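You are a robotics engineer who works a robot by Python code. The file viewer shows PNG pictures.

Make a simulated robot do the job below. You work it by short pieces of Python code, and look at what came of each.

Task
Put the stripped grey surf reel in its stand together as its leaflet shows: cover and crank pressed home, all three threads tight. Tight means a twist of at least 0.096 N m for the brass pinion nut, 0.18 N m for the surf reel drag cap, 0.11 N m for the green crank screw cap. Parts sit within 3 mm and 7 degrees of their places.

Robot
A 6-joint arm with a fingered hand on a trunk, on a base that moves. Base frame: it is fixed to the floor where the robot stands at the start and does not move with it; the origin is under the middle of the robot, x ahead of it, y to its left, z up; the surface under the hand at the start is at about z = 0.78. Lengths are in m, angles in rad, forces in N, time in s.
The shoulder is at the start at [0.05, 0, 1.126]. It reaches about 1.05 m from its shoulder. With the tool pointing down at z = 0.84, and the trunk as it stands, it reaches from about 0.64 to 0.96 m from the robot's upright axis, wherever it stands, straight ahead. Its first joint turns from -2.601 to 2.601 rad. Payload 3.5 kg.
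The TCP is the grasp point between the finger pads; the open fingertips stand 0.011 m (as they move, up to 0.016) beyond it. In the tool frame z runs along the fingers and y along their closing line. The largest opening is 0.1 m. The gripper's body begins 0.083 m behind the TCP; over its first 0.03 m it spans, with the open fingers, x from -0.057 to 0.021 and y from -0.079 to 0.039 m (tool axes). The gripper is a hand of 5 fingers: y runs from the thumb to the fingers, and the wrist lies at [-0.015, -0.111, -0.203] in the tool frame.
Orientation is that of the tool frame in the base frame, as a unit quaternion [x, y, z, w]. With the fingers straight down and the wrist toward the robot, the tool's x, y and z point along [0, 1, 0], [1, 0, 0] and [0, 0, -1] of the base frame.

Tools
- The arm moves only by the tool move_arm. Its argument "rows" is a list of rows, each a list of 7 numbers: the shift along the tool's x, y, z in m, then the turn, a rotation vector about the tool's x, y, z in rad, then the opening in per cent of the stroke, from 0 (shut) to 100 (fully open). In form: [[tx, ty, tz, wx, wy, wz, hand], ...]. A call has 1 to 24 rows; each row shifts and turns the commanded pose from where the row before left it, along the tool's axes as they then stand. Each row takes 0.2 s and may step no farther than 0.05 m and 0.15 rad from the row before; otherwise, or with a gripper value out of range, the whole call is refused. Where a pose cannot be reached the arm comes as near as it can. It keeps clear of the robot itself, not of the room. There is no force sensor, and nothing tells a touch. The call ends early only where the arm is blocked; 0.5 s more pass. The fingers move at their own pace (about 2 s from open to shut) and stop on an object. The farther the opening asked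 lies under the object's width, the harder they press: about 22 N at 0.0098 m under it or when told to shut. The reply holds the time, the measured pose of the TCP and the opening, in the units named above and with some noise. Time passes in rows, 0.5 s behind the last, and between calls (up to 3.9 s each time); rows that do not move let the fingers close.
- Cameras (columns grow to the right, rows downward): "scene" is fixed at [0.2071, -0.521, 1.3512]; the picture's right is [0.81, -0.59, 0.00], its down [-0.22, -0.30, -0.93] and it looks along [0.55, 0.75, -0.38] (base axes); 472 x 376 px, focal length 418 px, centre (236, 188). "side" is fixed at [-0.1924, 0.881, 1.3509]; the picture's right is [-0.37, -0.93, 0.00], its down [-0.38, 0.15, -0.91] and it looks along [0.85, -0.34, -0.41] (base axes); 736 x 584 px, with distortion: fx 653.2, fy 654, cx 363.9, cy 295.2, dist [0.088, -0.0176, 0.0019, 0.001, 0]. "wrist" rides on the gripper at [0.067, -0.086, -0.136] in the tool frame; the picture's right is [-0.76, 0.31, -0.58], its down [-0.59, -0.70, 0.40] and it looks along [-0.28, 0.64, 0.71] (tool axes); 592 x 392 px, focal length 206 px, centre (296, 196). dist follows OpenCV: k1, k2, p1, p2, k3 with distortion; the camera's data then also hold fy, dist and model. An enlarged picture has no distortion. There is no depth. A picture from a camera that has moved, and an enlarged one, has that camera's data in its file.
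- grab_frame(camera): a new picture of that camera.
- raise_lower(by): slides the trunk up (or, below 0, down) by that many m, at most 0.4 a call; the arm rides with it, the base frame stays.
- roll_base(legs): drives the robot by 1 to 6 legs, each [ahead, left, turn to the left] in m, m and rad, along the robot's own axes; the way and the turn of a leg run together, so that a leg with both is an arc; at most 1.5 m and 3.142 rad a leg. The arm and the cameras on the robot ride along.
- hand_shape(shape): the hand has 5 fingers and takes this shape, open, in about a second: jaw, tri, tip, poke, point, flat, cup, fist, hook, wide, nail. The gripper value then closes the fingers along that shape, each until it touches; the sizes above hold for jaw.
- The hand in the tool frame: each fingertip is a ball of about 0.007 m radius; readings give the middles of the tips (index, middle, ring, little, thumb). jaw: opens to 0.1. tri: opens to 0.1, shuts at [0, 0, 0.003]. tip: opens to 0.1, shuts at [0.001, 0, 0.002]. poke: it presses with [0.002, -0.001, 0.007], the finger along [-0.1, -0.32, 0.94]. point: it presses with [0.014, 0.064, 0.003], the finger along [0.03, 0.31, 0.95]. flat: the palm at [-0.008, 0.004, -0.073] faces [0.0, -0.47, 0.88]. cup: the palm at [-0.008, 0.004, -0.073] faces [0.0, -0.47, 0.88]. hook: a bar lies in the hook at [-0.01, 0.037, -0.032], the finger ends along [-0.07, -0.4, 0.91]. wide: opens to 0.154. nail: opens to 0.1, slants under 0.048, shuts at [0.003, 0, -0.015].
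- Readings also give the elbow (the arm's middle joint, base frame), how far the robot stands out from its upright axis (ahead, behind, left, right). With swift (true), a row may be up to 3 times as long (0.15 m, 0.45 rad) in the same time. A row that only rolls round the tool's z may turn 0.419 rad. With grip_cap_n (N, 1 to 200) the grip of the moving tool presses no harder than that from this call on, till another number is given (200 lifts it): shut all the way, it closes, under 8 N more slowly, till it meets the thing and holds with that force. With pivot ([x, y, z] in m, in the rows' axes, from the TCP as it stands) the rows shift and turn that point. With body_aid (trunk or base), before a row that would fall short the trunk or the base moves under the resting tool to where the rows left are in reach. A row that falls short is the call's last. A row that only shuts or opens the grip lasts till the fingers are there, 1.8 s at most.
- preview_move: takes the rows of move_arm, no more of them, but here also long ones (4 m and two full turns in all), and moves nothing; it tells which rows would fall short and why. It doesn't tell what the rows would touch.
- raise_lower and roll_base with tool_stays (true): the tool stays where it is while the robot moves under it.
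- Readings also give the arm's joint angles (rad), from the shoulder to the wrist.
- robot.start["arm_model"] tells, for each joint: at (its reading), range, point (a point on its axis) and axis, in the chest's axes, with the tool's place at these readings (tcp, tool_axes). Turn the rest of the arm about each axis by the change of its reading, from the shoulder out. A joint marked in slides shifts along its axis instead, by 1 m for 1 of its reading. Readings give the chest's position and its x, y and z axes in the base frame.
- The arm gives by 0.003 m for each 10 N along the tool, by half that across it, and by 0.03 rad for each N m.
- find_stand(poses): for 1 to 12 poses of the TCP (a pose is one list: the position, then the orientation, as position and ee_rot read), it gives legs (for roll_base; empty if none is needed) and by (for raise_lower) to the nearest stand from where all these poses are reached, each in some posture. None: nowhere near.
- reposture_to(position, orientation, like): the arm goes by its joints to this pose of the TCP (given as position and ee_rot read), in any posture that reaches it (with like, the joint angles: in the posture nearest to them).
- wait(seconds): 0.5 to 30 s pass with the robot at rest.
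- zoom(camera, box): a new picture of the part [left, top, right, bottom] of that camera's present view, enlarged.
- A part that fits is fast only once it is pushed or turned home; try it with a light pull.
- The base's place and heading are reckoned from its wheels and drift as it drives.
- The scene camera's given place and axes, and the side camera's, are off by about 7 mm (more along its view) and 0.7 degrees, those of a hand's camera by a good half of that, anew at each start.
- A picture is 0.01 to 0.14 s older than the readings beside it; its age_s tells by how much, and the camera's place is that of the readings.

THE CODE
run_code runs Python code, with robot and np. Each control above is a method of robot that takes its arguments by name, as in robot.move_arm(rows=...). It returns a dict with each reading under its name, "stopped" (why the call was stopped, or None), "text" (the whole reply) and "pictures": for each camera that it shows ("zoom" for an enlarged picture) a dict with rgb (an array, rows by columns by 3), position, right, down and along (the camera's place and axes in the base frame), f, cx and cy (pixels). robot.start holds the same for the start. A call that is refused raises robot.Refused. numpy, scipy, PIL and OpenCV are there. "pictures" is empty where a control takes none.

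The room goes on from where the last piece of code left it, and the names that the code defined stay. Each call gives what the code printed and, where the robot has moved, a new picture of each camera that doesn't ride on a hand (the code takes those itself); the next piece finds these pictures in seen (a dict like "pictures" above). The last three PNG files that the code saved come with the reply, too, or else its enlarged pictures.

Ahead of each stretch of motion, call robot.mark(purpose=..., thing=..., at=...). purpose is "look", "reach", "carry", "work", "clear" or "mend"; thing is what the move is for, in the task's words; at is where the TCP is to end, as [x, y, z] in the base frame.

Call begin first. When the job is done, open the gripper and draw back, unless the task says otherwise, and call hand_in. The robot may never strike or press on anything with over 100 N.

Request:
begin()

```text
The code runs in /workdir/runs/start0.
clock: 0.0
position: [0.77, -0.0648, 1.213]
ee_rot: [0.707, 0.708, 0.0, 0.0]
grip_width: 0.0997
shape: jaw
fingertips: [[0.0055, 0.0552, -0.0015], [-0.0109, 0.0568, 0.0041], [-0.0278, 0.0571, -0.0003], [-0.0434, 0.0522, -0.0205], [-0.0002, -0.0572, 0.0033]]
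joint angles: [0.131, 2.012, 0.0, 0.199, 0.08, -1.372, -0.12]
elbow: [0.5675, -0.0692, 1.373]
trunk travel left (down, up): [-0.621, 0.089]
robot x, y, heading: [0.0001, -0.0003, -0.002]
stands out: [0.841, 0.31, 0.316, 0.31]
chest position: [0.0017, 0.0003, 1.1269]
chest axes: [[1.0, 0.0, -0.0009], [0.0, 1.0, -0.0005], [0.0009, 0.0005, 1.0]]
at 0 s; pictures: scene, side
```

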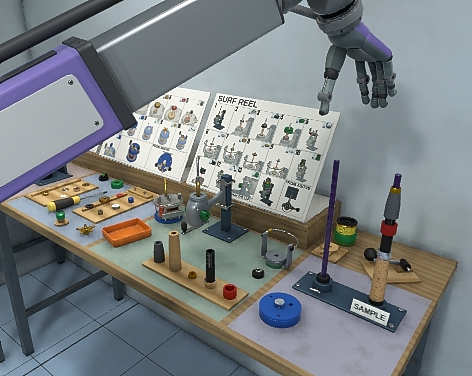

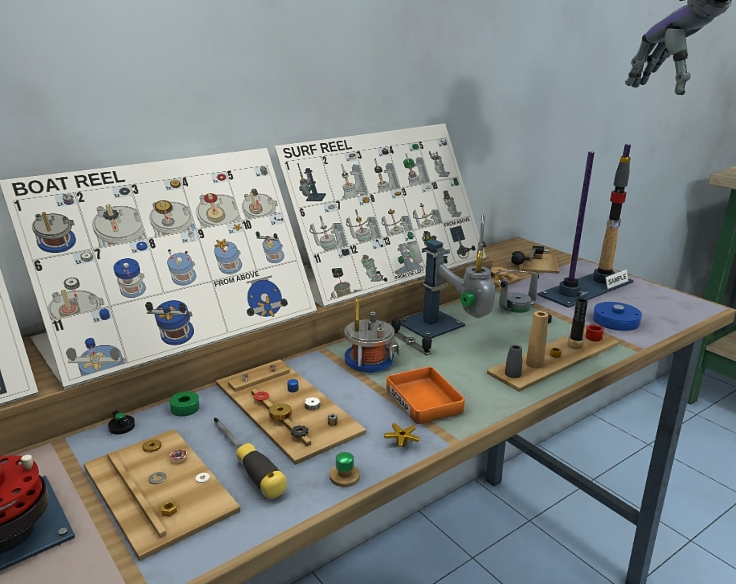

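```python
print(robot.start.keys())
for k,v in robot.start.items():
    if k not in ('pictures','text'): print(k, v)
from PIL import Image
def save(p,name):
    Image.fromarray(p['rgb']).save(name)
r=robot.zoom(camera='side',box=[270,115,490,310]); print(r['text']); p=r['pictures']['zoom']; print({k:v for k,v in p.items() if k!='rgb'}, p['rgb'].shape); save(p,'a.png')
r=robot.zoom(camera='scene',box=[185,80,345,230]); p=r['pictures']['zoom'];save(p,'b.png'); print(p['rgb'].shape)
```

```text
dict_keys(['stopped', 'text', 'clock', 'position', 'ee_rot', 'grip_width', 'shape', 'fingertips', 'joint angles', 'elbow', 'trunk travel left (down, up)', 'robot x, y, heading', 'stands out', 'chest position', 'chest axes', 'pictures', 'arm_model'])
stopped None
clock 0.0
position [0.77, -0.0648, 1.213]
ee_rot [0.707, 0.708, 0.0, 0.0]
grip_width 0.0997
shape jaw
fingertips [[0.0055, 0.0552, -0.0015], [-0.0109, 0.0568, 0.0041], [-0.0278, 0.0571, -0.0003], [-0.0434, 0.0522, -0.0205], [-0.0002, -0.0572, 0.0033]]
joint angles [0.131, 2.012, 0.0, 0.199, 0.08, -1.372, -0.12]
elbow [0.5675, -0.0692, 1.373]
trunk travel left (down, up) [-0.621, 0.089]
robot x, y, heading [0.0001, -0.0003, -0.002]
stands out [0.841, 0.31, 0.316, 0.31]
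chest position [0.0017, 0.0003, 1.1269]
chest axes [[1.0, 0.0, -0.0009], [0.0, 1.0, -0.0005], [0.0009, 0.0005, 1.0]]
arm_model {'at': [0.1309, 2.01289, 0.0, 0.19827, 0.08011, -1.37183, -0.12043], 'range': [[-2.56563, 2.56563], [0.66323, 2.40855], [0.0, 0.0], [0.0, 0.33161], [-2.86234, 2.86234], [-2.00713, 2.00713], [-3.00197, 3.00197]], 'point': [[0.0491, -0.0005, -0.1296], [0.049, -0.0006, 0.0004], [0.3715, -0.0431, 0.1547], [0.567, -0.0689, 0.2482], [0.567, -0.0689, 0.2482], [0.6566, -0.0807, 0.2911], [0.6957, -0.0807, 0.2392]], 'axis': [[0.0009, 0.0005, -1.0], [-0.1305, -0.9915, -0.0006], [0.0, 0.0, 0.0], [0.8957, -0.1181, 0.4286], [0.8957, -0.1181, 0.4286], [-0.096, -0.9927, -0.073], [0.6026, 0.0004, -0.798]], 'slides': [False, False, False, True, False, False, False], 'tcp': [0.768, -0.0656, 0.0882], 'tool_axes': [[0.0001, 1.0, 0.0005], [1.0, -0.0001, 0.001], [0.001, 0.0005, -1.0]]}
3.01 times; it has an f, cx and cy of its own
{'position': array([-0.1924,  0.881 ,  1.3509]), 'right': array([-0.3742, -0.9274,  0.    ]), 'down': array([-0.3786,  0.1528, -0.9128]), 'along': array([ 0.8465, -0.3416, -0.4083]), 'f': 1963.0, 'cx': 320.0, 'cy': 538.0, 'age_s': 0.099} (582, 736, 3)
(376, 472, 3)
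at 0 s; pictures: a.png, b.png
```

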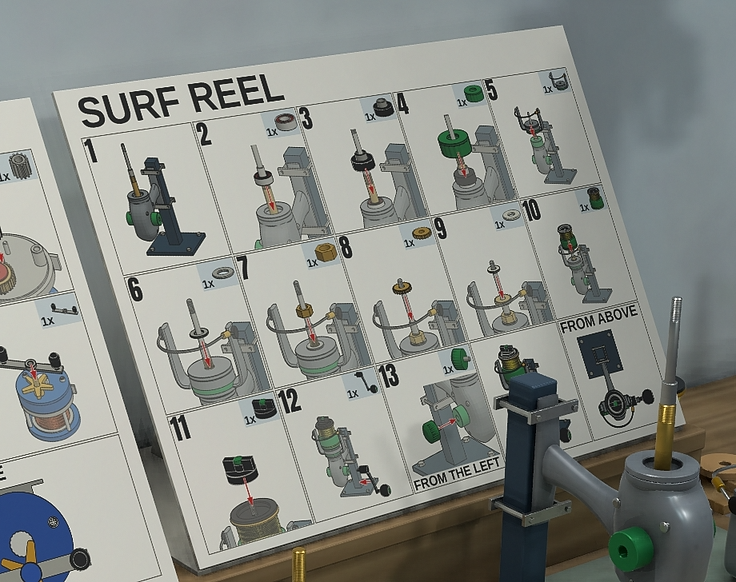

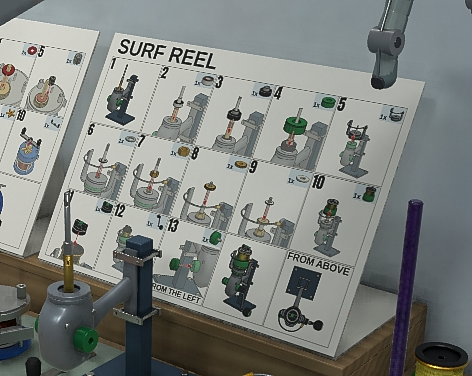

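```python
def zz(cam,box,name=None):
    r=robot.zoom(camera=cam,box=list(box)); p=r['pictures']['zoom']
    if name: save(p,name)
    return p
zz('side',[290,135,400,222],'a.png');zz('side',[365,125,475,212],'b.png');zz('side',[300,190,410,277],'c.png')
```

```text
at 0 s; pictures: a.png, b.png, c.png
```

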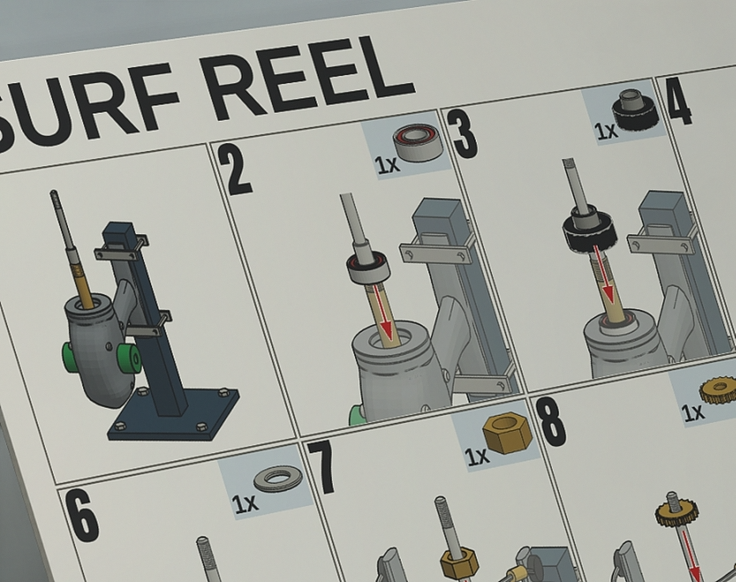

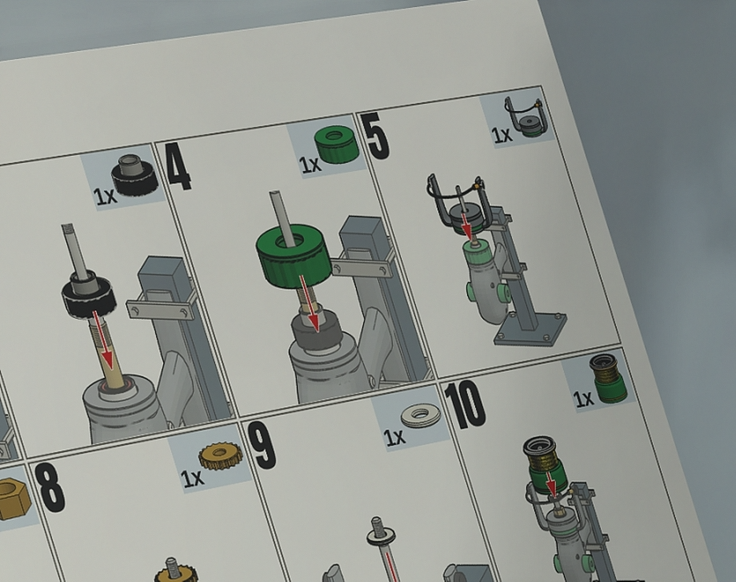

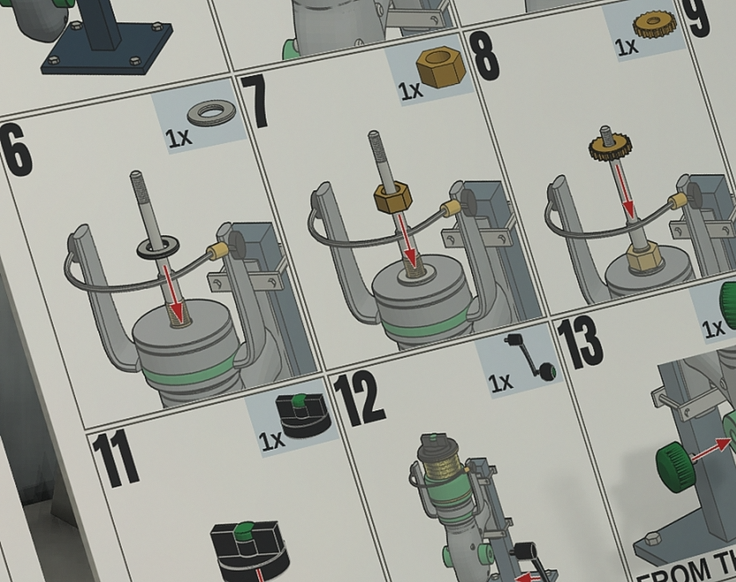

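```python
zz('side',[375,180,485,267],'a.png');zz('side',[315,225,425,312],'b.png');zz('scene',[225,155,315,227],'c.png')
```

```text
at 0 s; pictures: a.png, b.png, c.png
```

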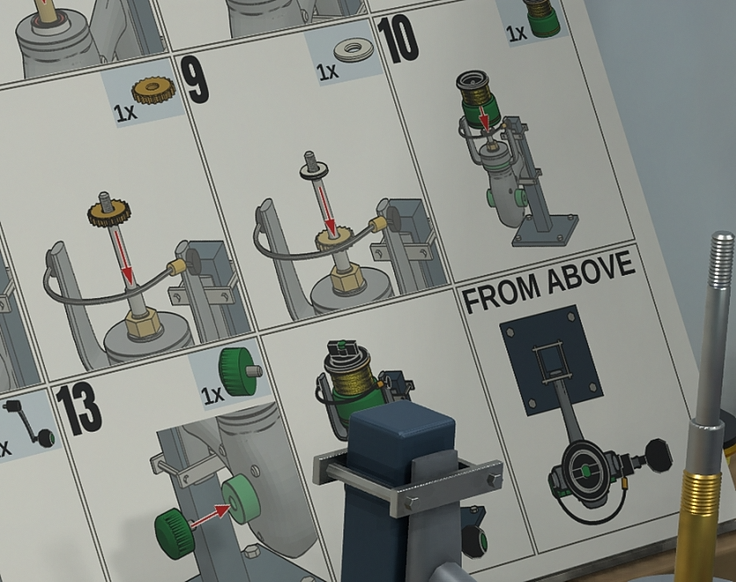

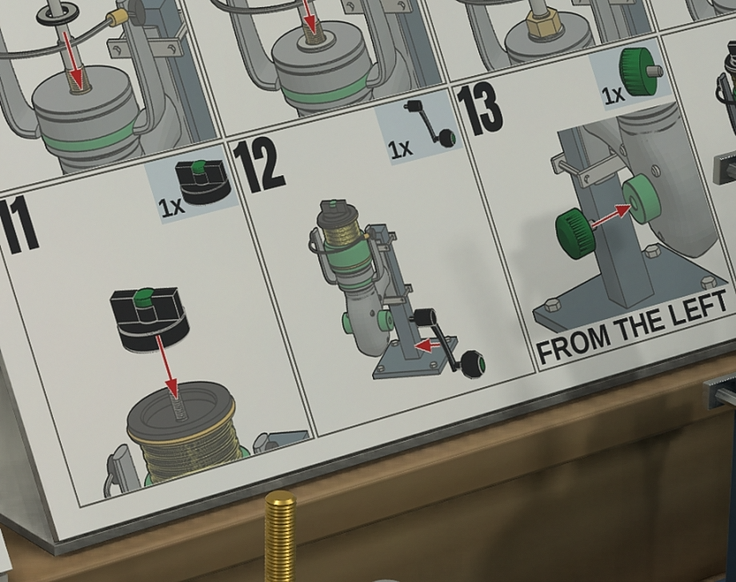

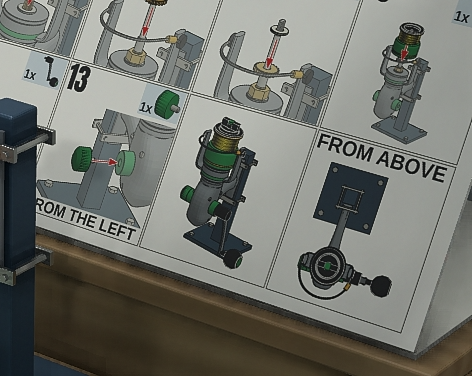

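```python
zz('side',[70,350,310,560],'a.png');zz('side',[210,300,470,500],'b.png');zz('side',[430,200,660,390],'c.png')
```

```text
at 0 s; pictures: a.png, b.png, c.png
```

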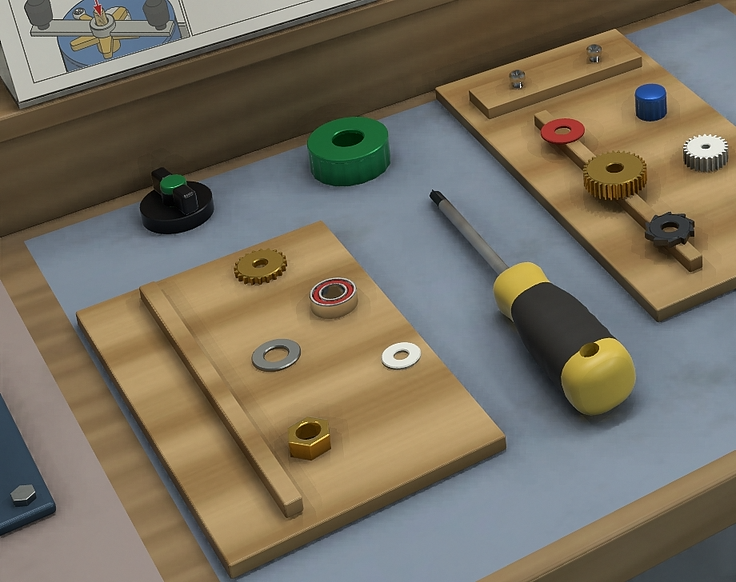

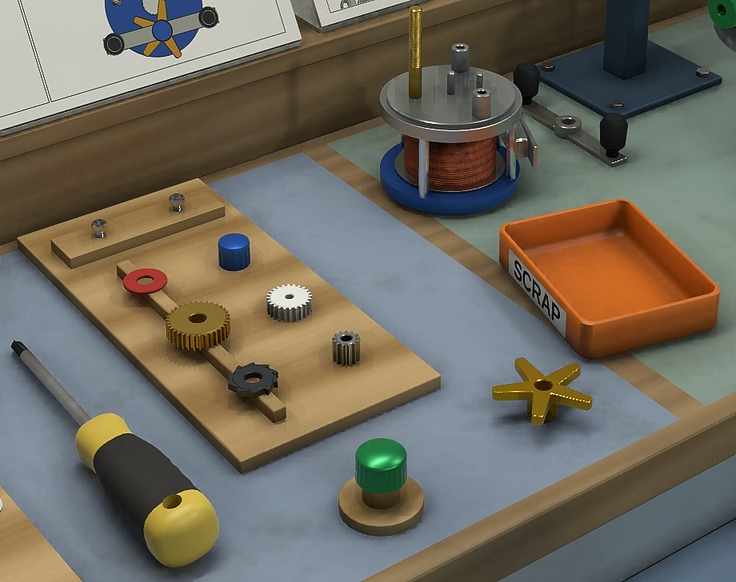

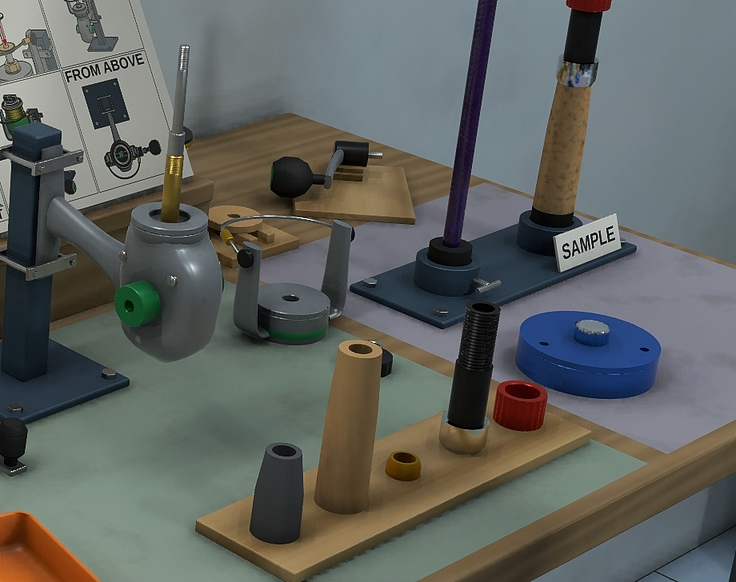

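```python
zz('scene',[230,195,350,295],'a.png');zz('scene',[315,200,435,300],'b.png');zz('scene',[130,150,260,260],'c.png')
```

```text
at 0 s; pictures: a.png, b.png, c.png
```

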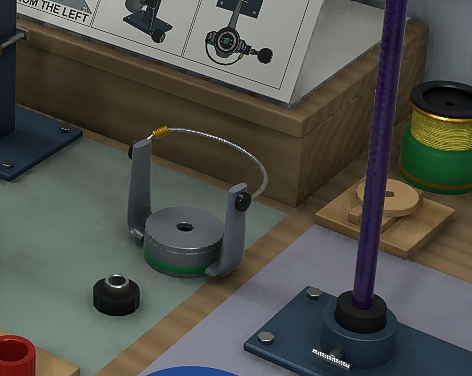

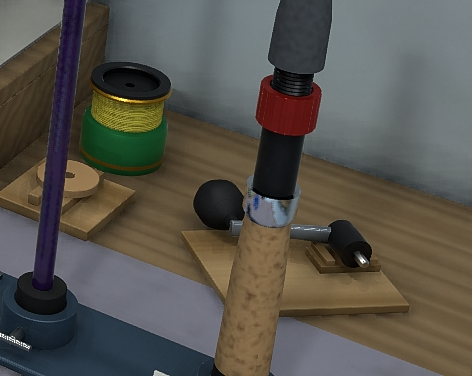

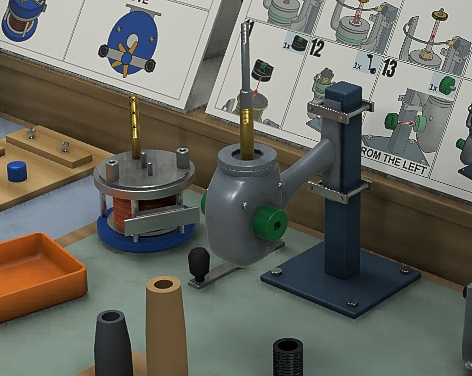

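```python
zz('scene',[10,160,150,260],'a.png');zz('side',[470,220,580,330],'b.png');zz('side',[0,380,160,584],'c.png')
```

```text
at 0 s; pictures: a.png, b.png, c.png
```

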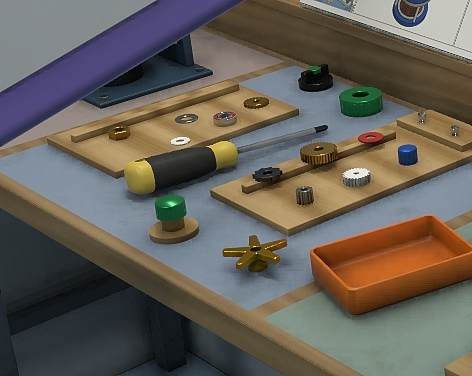

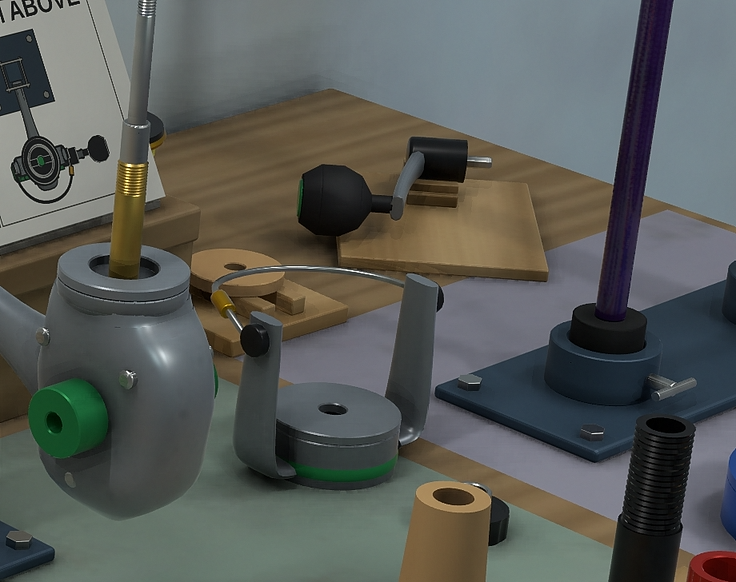

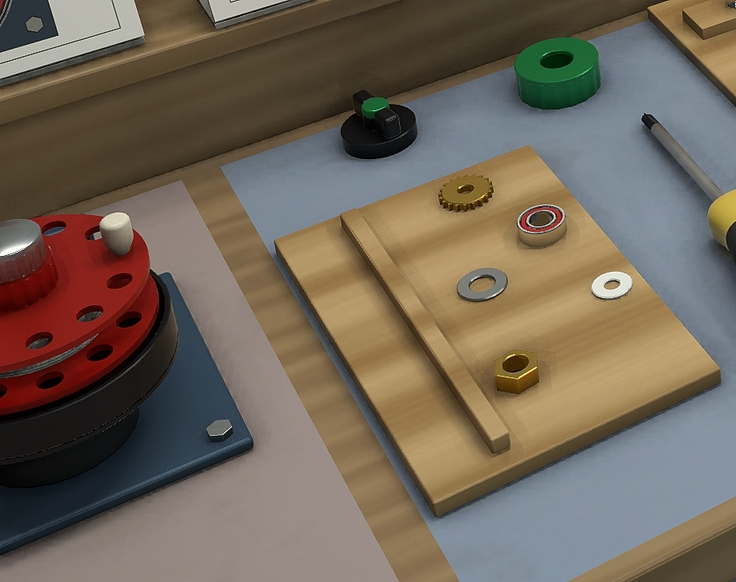

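```python
import time, os
r=robot.grab_frame(camera='wrist'); print(r['text']); p=r['pictures']['wrist']; print({k:v for k,v in p.items() if k!='rgb'}); 
Image.fromarray(p['rgb']).resize((1184,784),Image.LANCZOS).save('a.png')
W0=p
for c in ('scene','side'):
    print({k:v for k,v in robot.start['pictures'][c].items() if k!='rgb'})
print(os.listdir('.'))
```

```text
taken
{'position': array([0.6844, 0.0026, 1.3472]), 'right': array([ 0.3068, -0.7569,  0.577 ]), 'down': array([-0.7038, -0.5885, -0.3979]), 'along': array([ 0.6407, -0.2841, -0.7132]), 'f': 206.2, 'cx': 296.0, 'cy': 196.0, 'age_s': 0.106}
{'position': array([ 0.2071, -0.521 ,  1.3512]), 'right': array([ 0.8071, -0.5905,  0.    ]), 'down': array([-0.2224, -0.304 , -0.9264]), 'along': array([ 0.547 ,  0.7476, -0.3766]), 'f': 418.3, 'cx': 236.0, 'cy': 188.0, 'age_s': 0.103}
{'position': array([-0.1924,  0.881 ,  1.3509]), 'right': array([-0.3742, -0.9274,  0.    ]), 'down': array([-0.3786,  0.1528, -0.9128]), 'along': array([ 0.8465, -0.3416, -0.4083]), 'f': 653.2, 'cx': 363.9, 'cy': 295.2, 'fy': 654.0, 'dist': array([ 0.088 , -0.0176,  0.0019,  0.001 ,  0.    ]), 'model': 'radial', 'age_s': 0.099}
['now.json', '.link', '.new', 'a.png', '.mark', 'c.png', '.shown', 'printed.txt', 'pics', 'b.png']
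at 0 s; pictures: a.png
```

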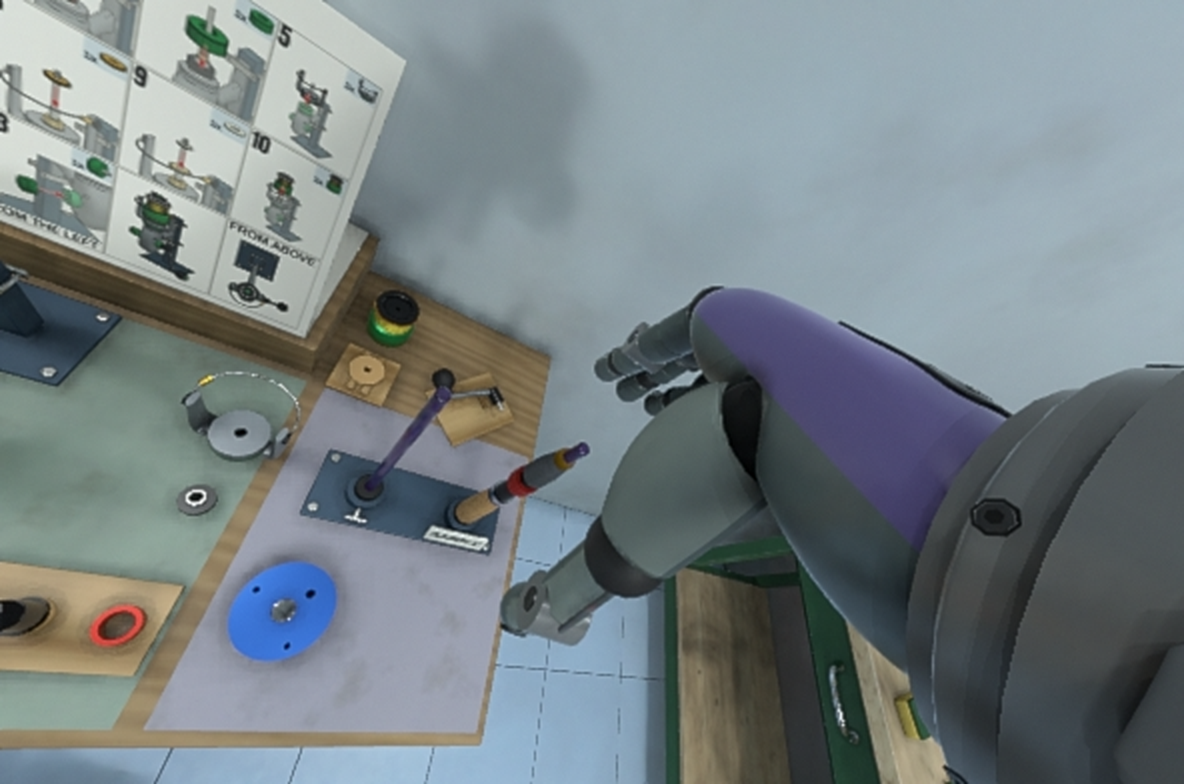

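```python
lib = r'''
import numpy as np, cv2, pickle
from PIL import Image, ImageDraw
from scipy.spatial.transform import Rotation as Rot
from scipy.optimize import least_squares
np.set_printoptions(precision=4,suppress=True,linewidth=160)
A=np.array
def camR(p): return np.stack([p['right'],p['down'],p['along']],1)
def ray(p,uv):
    u,v=uv
    if 'dist' in p and p.get('dist') is not None:
        K=A([[p['f'],0,p['cx']],[0,p['fy'],p['cy']],[0,0,1]])
        x,y=cv2.undistortPoints(A([[[u,v]]],float),K,A(p['dist']))[0,0]
    else:
        x=(u-p['cx'])/p['f'];y=(v-p['cy'])/p['f']
    d=camR(p)@A([x,y,1.]); return A(p['position'],float),d/np.linalg.norm(d)
def proj(p,P):
    P=A(P,float); q=(P-A(p['position']))@camR(p)
    x=q[...,0]/q[...,2];y=q[...,1]/q[...,2]
    if 'dist' in p and p.get('dist') is not None:
        k1,k2,p1,p2,k3=p['dist'];r2=x*x+y*y;k=1+k1*r2+k2*r2*r2+k3*r2**3
        x,y=x*k+2*p1*x*y+p2*(r2+2*x*x),y*k+p1*(r2+2*y*y)+2*p2*x*y
        return np.stack([p['f']*x+p['cx'],p['fy']*y+p['cy']],-1)
    return np.stack([p['f']*x+p['cx'],p['f']*y+p['cy']],-1)
def tri(obs):
    M=np.zeros((3,3));b=np.zeros(3);rs=[ray(p,uv) for p,uv in obs]
    for o,d in rs:
        N=np.eye(3)-np.outer(d,d);M+=N;b+=N@o
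    P=np.linalg.solve(M,b)
    return P,[float(np.linalg.norm(np.cross(P-o,d))) for o,d in rs]
def onz(p,uv,z):
    o,d=ray(p,uv);return o+d*(z-o[2])/d[2]
def onplane(p,uv,P0,n):
    o,d=ray(p,uv);return o+d*((A(P0)-o)@A(n))/(d@A(n))
'''
open('lib.py','w').write(lib); exec(lib)
S0=robot.start['pictures']['scene'];D0=robot.start['pictures']['side']
pts={'shaft top':((198,157),(483,214)),'bearing':((76.5,192),(178,455)),'nut':((45.5,196),(169,506)),'cover':((117,186),(184,398)),
'dragcap':((103,179),(120,415)),'screwcap':((60,214),(345,458)),'rotor':((277,253),(520,293)),'blue':((279,302),(618,305)),'purple top':((336,160),(591,152)),'sample top':((398,174),(628,145))}
for k,(a,b) in pts.items():
    P,e=tri([(S0,a),(D0,b)]);print(k,P,np.round(e,4))
```

```text
shaft top [0.7004 0.3105 1.0361] [0.0044 0.0044]
bearing [0.542  0.8431 0.8113] [0.0026 0.0026]
nut [0.4488 0.8645 0.8128] [0.0027 0.0027]
cover [0.6736 0.8176 0.8111] [0.0035 0.0035]
dragcap [0.6564 0.9059 0.8149] [0.0045 0.0045]
screwcap [0.4387 0.6526 0.8287] [0.0014 0.0014]
rotor [0.8124 0.1372 0.8163] [0.0017 0.0017]
blue [ 0.6947 -0.0041  0.8137] [0.0009 0.0009]
purple top [ 0.8304 -0.0025  1.0863] [0.0048 0.0048]
sample top [ 0.8632 -0.12    1.0841] [0.0052 0.0052]
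at 0 s; pictures: none, as the robot has not moved
```

```python
BASE={'scene':S0,'side':D0}
SZ={'scene':(472,376),'side':(736,584),'wrist':(592,392)}
def zat(cam,P,k=6.0,name=None,base=None):
    b=base if base is not None else BASE[cam]
    u,v=proj(b,P); w,h=SZ[cam]; hw,hh=w/k/2,h/k/2
    u=min(max(u,hw),w-hw); v=min(max(v,hh),h-hh)
    return zz(cam,[int(round(u-hw)),int(round(v-hh)),int(round(u+hw)),int(round(v+hh))],name)
def show(p,name,s=1.0,pts=(),lines=(),crop=None,grid=0,gain=1.0):
    im=p['rgb'] if isinstance(p,dict) else p
    if gain!=1.0: im=(255*(im/255.)**(1/gain)).astype(np.uint8)
    x0,y0=0,0
    if crop is not None:
        x0,y0,x1,y1=[int(c) for c in crop]; x0=max(x0,0);y0=max(y0,0); im=im[y0:y1,x0:x1]
    I=Image.fromarray(im); I=I.resize((int(I.width*s),int(I.height*s)),Image.BICUBIC); d=ImageDraw.Draw(I)
    T=lambda uv:((uv[0]-x0+0.5)*s-0.5,(uv[1]-y0+0.5)*s-0.5)
    if grid:
        for gx in range((x0//grid+1)*grid,x0+im.shape[1],grid):
            a=T((gx,y0)); d.line([a[0],0,a[0],8],fill=(255,255,0)); d.text((a[0]+2,8),str(gx),fill=(255,255,0))
        for gy in range((y0//grid+1)*grid,y0+im.shape[0],grid):
            a=T((x0,gy)); d.line([0,a[1],8,a[1]],fill=(255,255,0)); d.text((10,a[1]-5),str(gy),fill=(255,255,0))
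    cols=[(255,0,255),(0,255,255),(255,255,0),(255,60,0),(0,255,0)]
    for i,L in enumerate(lines):
        for uv in L:
            a=T(uv); d.point([a],fill=cols[i%5])
    for uv in pts:
        a=T(uv); d.line([a[0]-5,a[1],a[0]+5,a[1]],fill=(255,0,255)); d.line([a[0],a[1]-5,a[0],a[1]+5],fill=(255,0,255))
    if name: I.save(name)
    return I
Z={}
Z['d_shaft']=zat('side',[0.70,0.31,0.98],6,'a.png'); Z['s_shaft']=zat('scene',[0.70,0.31,0.98],6); show(Z['s_shaft'],'b.png',2)
Z['d_body']=zat('side',[0.73,0.32,0.87],5,'c.png')
for k in Z: print(k,Z[k]['f'],Z[k]['cx'],Z[k]['cy'])
```

```text
d_shaft 3934.2 -330.1 601.6
s_shaft 2496.3 459.8 232.8
d_body 3259.1 -118.6 279.7
at 0 s; pictures: a.png, b.png, c.png
```

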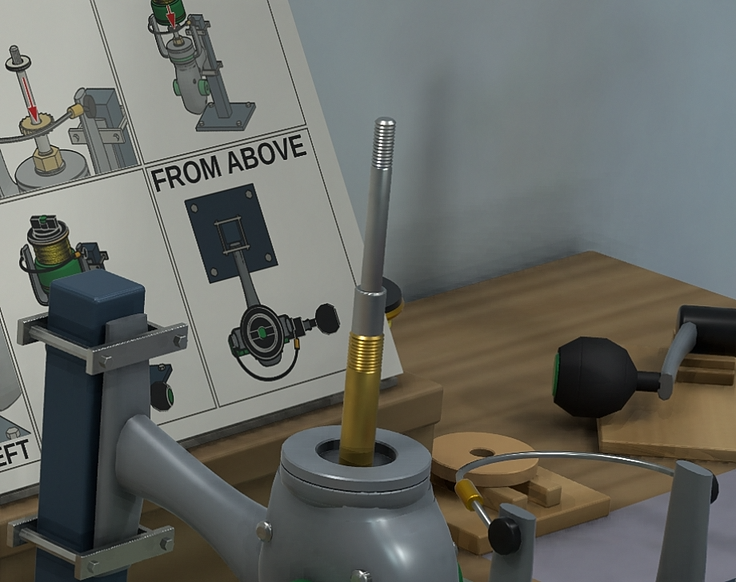

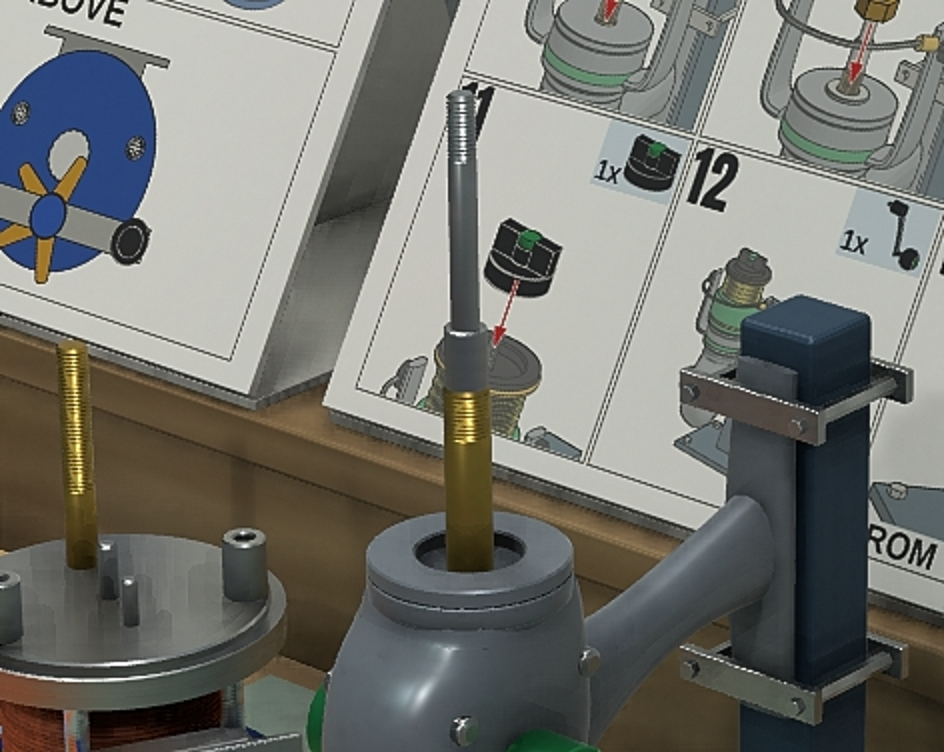

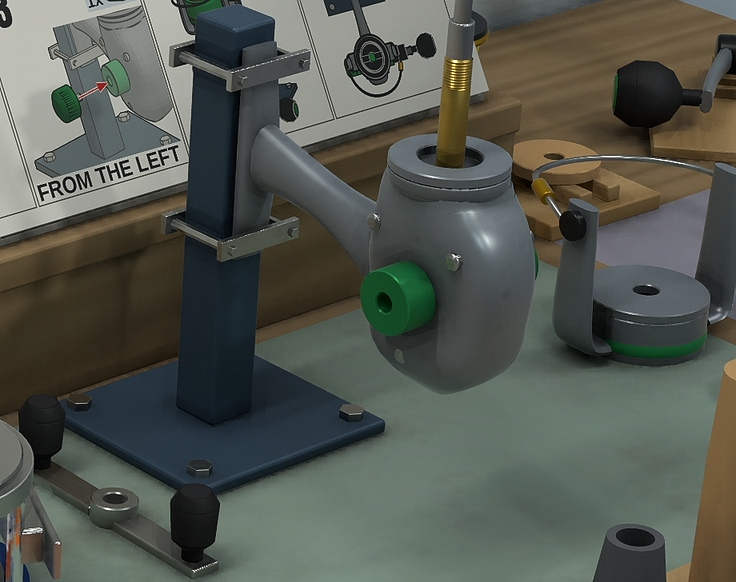

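```python
def zpx(cam,uv,k=6.0):
    u,v=uv; w,h=SZ[cam]; hw,hh=w/k/2,h/k/2
    u=min(max(u,hw),w-hw); v=min(max(v,hh),h-hh)
    return zz(cam,[int(round(u-hw)),int(round(v-hh)),int(round(u+hw)),int(round(v+hh))])
def zuv(z,b,uv):
    o,d=ray(b,uv); return proj(z,o+d)
def tile(z,c,half=30,s=4,label='',mark=None,gain=1.2):
    c=np.round(c).astype(int); im=z['rgb']; pad=half+5
    big=np.pad(im,((pad,pad),(pad,pad),(0,0)))
    t=big[max(c[1]+pad-half,0):c[1]+pad+half,max(c[0]+pad-half,0):c[0]+pad+half]
    t=(255*(t/255.)**(1/gain)).astype(np.uint8)
    I=Image.fromarray(t).resize((2*half*s,2*half*s),Image.BICUBIC); d=ImageDraw.Draw(I)
    d.text((2,2),label,fill=(255,255,0))
    if mark is not None:
        a=((mark[0]-c[0]+half+0.5)*s-0.5,(mark[1]-c[1]+half+0.5)*s-0.5)
        d.line([a[0]-4,a[1],a[0]+4,a[1]],fill=(255,0,255)); d.line([a[0],a[1]-4,a[0],a[1]+4],fill=(255,0,255))
    return I,(c[0]-half,c[1]-half,s)
def mosaic(tiles,name,ncol=5):
    w,h=tiles[0].size; n=len(tiles); M=Image.new('RGB',(w*min(ncol,n),h*((n+ncol-1)//ncol)))
    for i,t in enumerate(tiles): M.paste(t,((i%ncol)*w,(i//ncol)*h))
    M.save(name)
LM={'shaft':((198,157),(483,214)),'bearing':((76.5,192),(178,455)),'nut':((45.5,196),(169,506)),'cover':((117,186),(184,398)),
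'dragcap':((103,179),(120,415)),'screwcap':((60,214),(345,458)),'rotor':((277,253),(520,293)),'blue':((279,302),(618,305)),'purple':((336,160),(591,152)),'sample':((398,174),(628,145)),
'cork':((174,233),(540,313)),'cone':((158,242),(516,347)),'star':((85.5,226),(402,432)),'boatpin':((165,177),(357,300)),'wgear':((116,207),(312,401)),
'bolt1':((297.5,281),(545,291)),'bolt2':((310,269.5),(541,284)),'sbolt':((206,228),(423,334)),'leafTR':((341,114),(444,124)),'leafTL':((218,90),(275,145))}
LZ={};MO={}
for ci,(cam,b) in enumerate((('scene',S0),('side',D0))):
    ts=[]
    for k,v in LM.items():
        z=zpx(cam,v[ci]); c=zuv(z,b,v[ci]); I,o=tile(z,c,half=40 if cam=='scene' else 40,s=3,label=k); ts.append(I); LZ[cam,k]=z; MO[cam,k]=o
    mosaic(ts,'ab'[ci]+'.png')
```

```text
at 0 s; pictures: a.png, b.png
```

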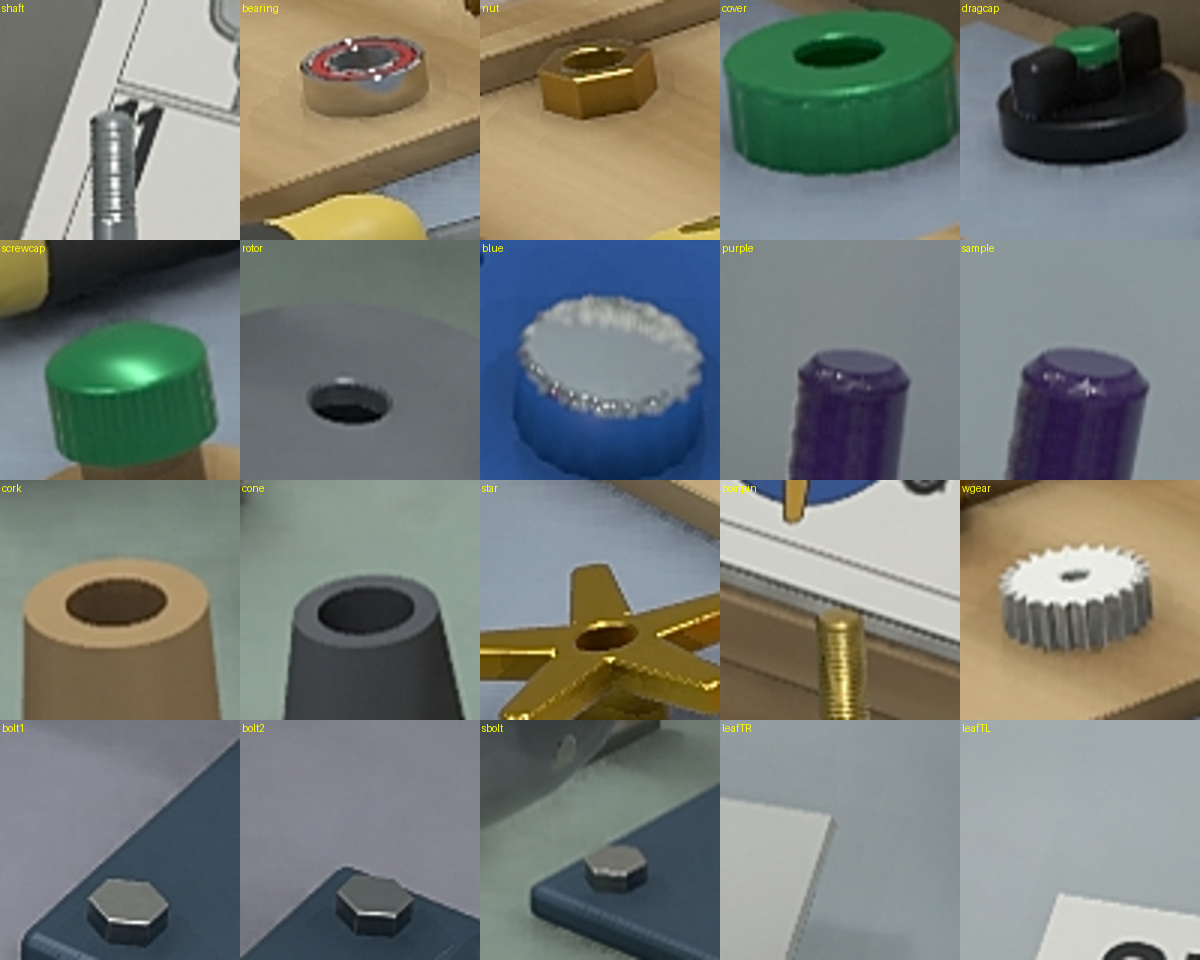

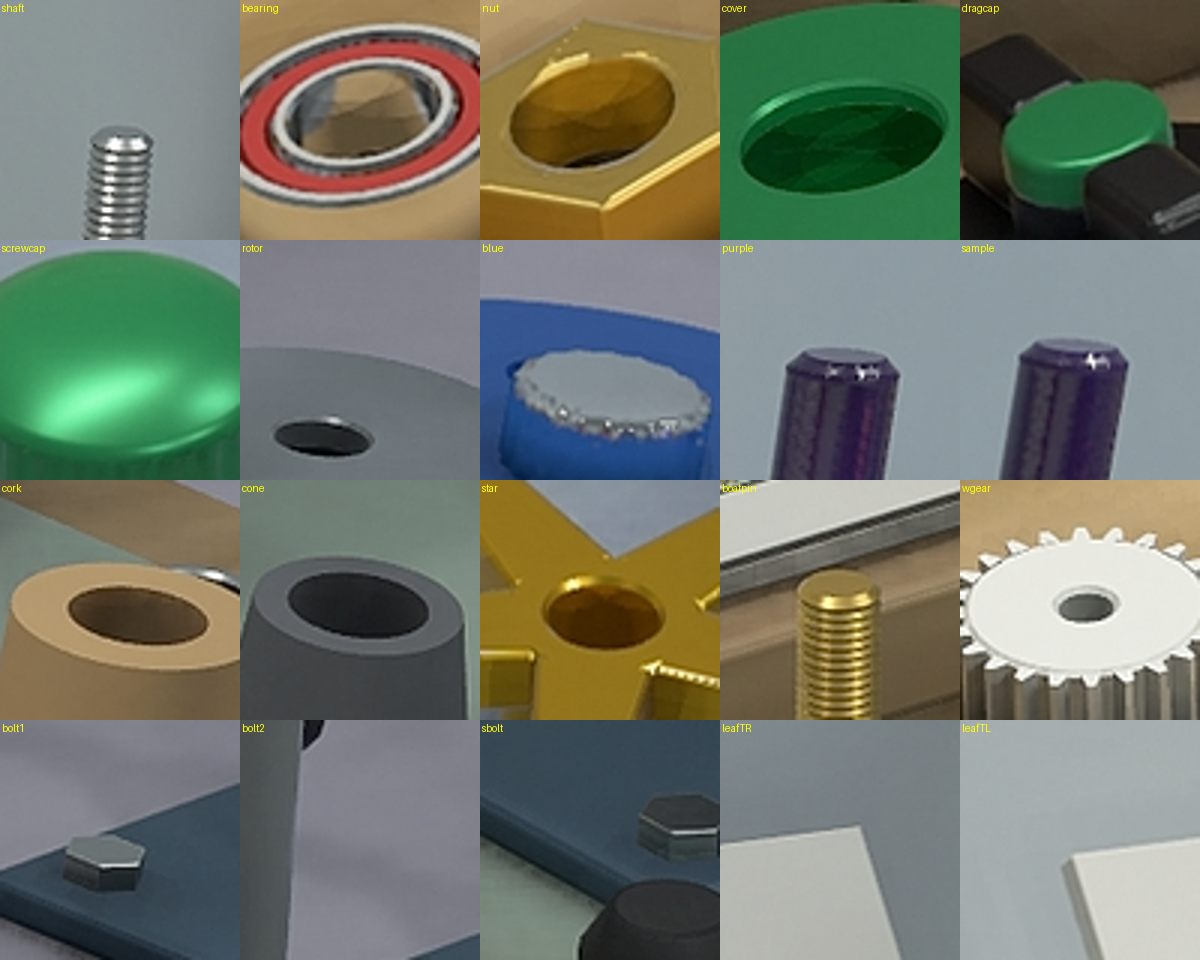

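```python
def unmos(key,xy,size=240):
    ox,oy,s=MO[key]; return A([ox+((xy[0]%size)+0.5)/s-0.5, oy+((xy[1]%size)+0.5)/s-0.5])
pk_s={'shaft':(112,116),'bearing':(363,59),'nut':(595,59),'cover':(839,50),'dragcap':(1087,40),'rotor':(349,401),'blue':(611,352),'purple':(855,362),'sample':(1086,360),'cork':(116,602),'cone':(366,610),'star':(606,634),'boatpin':(839,618),'wgear':(1075,575),'bolt1':(128,900),'bolt2':(375,896),'sbolt':(615,860),'leafTR':(832,817),'leafTL':(1058,895)}
pk_d={'shaft':(122,133),'bearing':(362,114),'nut':(593,112),'cover':(843,136),'dragcap':(1088,122),'rotor':(324,436),'blue':(612,390),'purple':(845,356),'sample':(1075,347),'cork':(138,616),'cone':(359,605),'star':(604,613),'boatpin':(839,583),'wgear':(1086,605),'bolt1':(104,851),'sbolt':(679,811),'leafTR':(860,827),'leafTL':(1073,856)}
def nrm(z,uv): return A([(uv[0]-z['cx'])/z['f'],(uv[1]-z['cy'])/z['f']])
OBS=[]  # (cam, shot, landmark, normalized xy, sigma)
for k,xy in pk_s.items(): OBS.append(('scene',None,k,nrm(LZ['scene',k],unmos(('scene',k),xy)),0.7/2500))
for k,xy in pk_d.items(): OBS.append(('side',None,'bolt2' if k=='bolt1' else k,nrm(LZ['side',k],unmos(('side',k),xy)),1.0/3900))
def rawtri(k):
    ob=[]
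    for c,s,l,n,sg in OBS:
        if l==k and c!='wrist':
            b=BASE[c]; ob.append(({**{q:b[q] for q in('position','right','down','along')},'f':1,'cx':0,'cy':0},n))
    return tri(ob) if len(ob)>1 else (None,None)
L0={}
for k in pk_s:
    P,e=rawtri(k); print(k,P,e)
    if P is not None: L0[k]=P
L0['bolt1']=onz(LZ['scene','bolt1'],unmos(('scene','bolt1'),pk_s['bolt1']),L0['bolt2'][2])
ts=[];WZ={}
for k in ['rotor','blue','purple','sample','bolt1','bolt2','leafTR']:
    z=zat('wrist',L0[k],6,base=W0); I,o=tile(z,proj(z,L0[k]),40,3,k); ts.append(I); MO['w0',k]=o; WZ['w0',k]=z
    print(z['position'],z['right'],z['f'])
# fingertips
Rt=Rot.from_quat(robot.start['ee_rot']).as_matrix(); pt=A(robot.start['position'])
for i in (0,1,4):
    P=pt+Rt@A(robot.start['fingertips'][i]); z=zat('wrist',P,6,base=W0); I,o=tile(z,proj(z,P),120,1,'tip%d'%i,mark=proj(z,P)); ts.append(I)
mosaic(ts,'a.png')
```

```text
shaft [0.6992 0.3112 1.0362] [0.005158465812408781, 0.005158465812408396]
bearing [0.5415 0.844  0.8186] [0.0025228030577998444, 0.0025228030577996666]
nut [0.4473 0.8659 0.8207] [0.0018140985649000765, 0.0018140985648999062]
cover [0.672  0.819  0.8188] [0.003358831308177172, 0.00335883130817732]
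dragcap [0.656  0.9065 0.8241] [0.0034151175586140097, 0.0034151175586139473]
rotor [0.8133 0.1404 0.8077] [0.002148002167535682, 0.0021480021675360636]
blue [ 0.6946 -0.0046  0.8125] [0.001559207488098762, 0.0015592074880987036]
purple [ 0.8312 -0.0039  1.0865] [0.0046704134350027795, 0.004670413435002957]
sample [ 0.8642 -0.1201  1.0848] [0.0043969523700802815, 0.004396952370079675]
cork [0.5947 0.2541 0.889 ] [0.002595537590274337, 0.0025955375902743235]
cone [0.5789 0.3075 0.8456] [0.00196892262153505, 0.001968922621535205]
star [0.4788 0.5542 0.8131] [0.001359048014048532, 0.0013590480140486078]
boatpin [0.7149 0.5284 0.9129] [0.0038788117986254503, 0.0038788117986255587]
wgear [0.5994 0.6448 0.8137] [0.002339134824271859, 0.0023391348242717902]
bolt1 None None
bolt2 [0.8451 0.0527 0.7922] [0.0017818132516202654, 0.001781813251619908]
sbolt [0.7579 0.3723 0.7991] [0.0020557925567137696, 0.0020557925567137028]
leafTR [1.0623 0.1896 1.1189] [0.004728328871707552, 0.00472832887170736]
leafTL [0.9452 0.5923 1.1255] [0.006646634894296116, 0.006646634894296209]
[0.6844 0.0026 1.3472] [ 0.3068 -0.7569  0.577 ] 1243.6
[0.6844 0.0026 1.3472] [ 0.3068 -0.7569  0.577 ] 1224.7
[0.6844 0.0026 1.3472] [ 0.3068 -0.7569  0.577 ] 1224.7
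[0.6844 0.0026 1.3472] [ 0.3068 -0.7569  0.577 ] 1243.6
[0.6844 0.0026 1.3472] [ 0.3068 -0.7569  0.577 ] 1224.7
[0.6844 0.0026 1.3472] [ 0.3068 -0.7569  0.577 ] 1233.1
[0.6844 0.0026 1.3472] [ 0.3068 -0.7569  0.577 ] 1233.1
at 0 s; pictures: a.png
```

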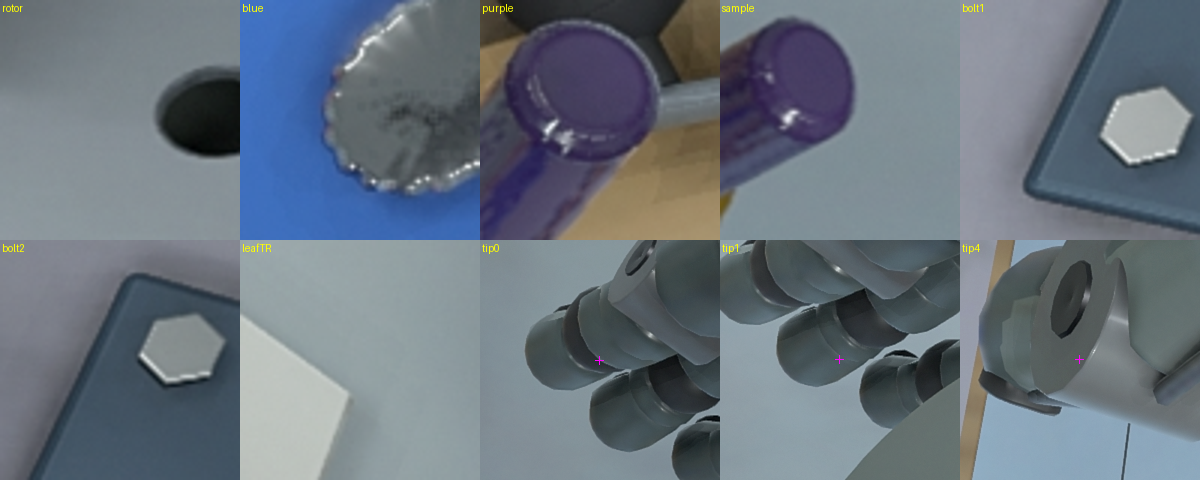

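```python
ts=[]
for k in ['rotor','blue','purple','sample','bolt1','bolt2','leafTR']:
    z=WZ['w0',k]; I,o=tile(z,proj(z,L0[k])+A([25,-5])*(k in('rotor','blue','bolt1','bolt2')),40,3,k); ts.append(I); MO['w0',k]=o
mosaic(ts,'a.png')
tips=[pt+Rt@A(t) for t in robot.start['fingertips']]
Z['s_hand']=z=zat('scene',pt+A([-0.02,0,0.06]),2.6); show(z,'b.png',2,pts=[proj(z,t) for t in tips],gain=1.3)
Z['d_hand']=z=zat('side',pt+A([-0.02,0,0.06]),5); show(z,'c.png',1.3,pts=[proj(z,t) for t in tips],gain=1.3)
```

```text
at 0 s; pictures: a.png, b.png, c.png
```

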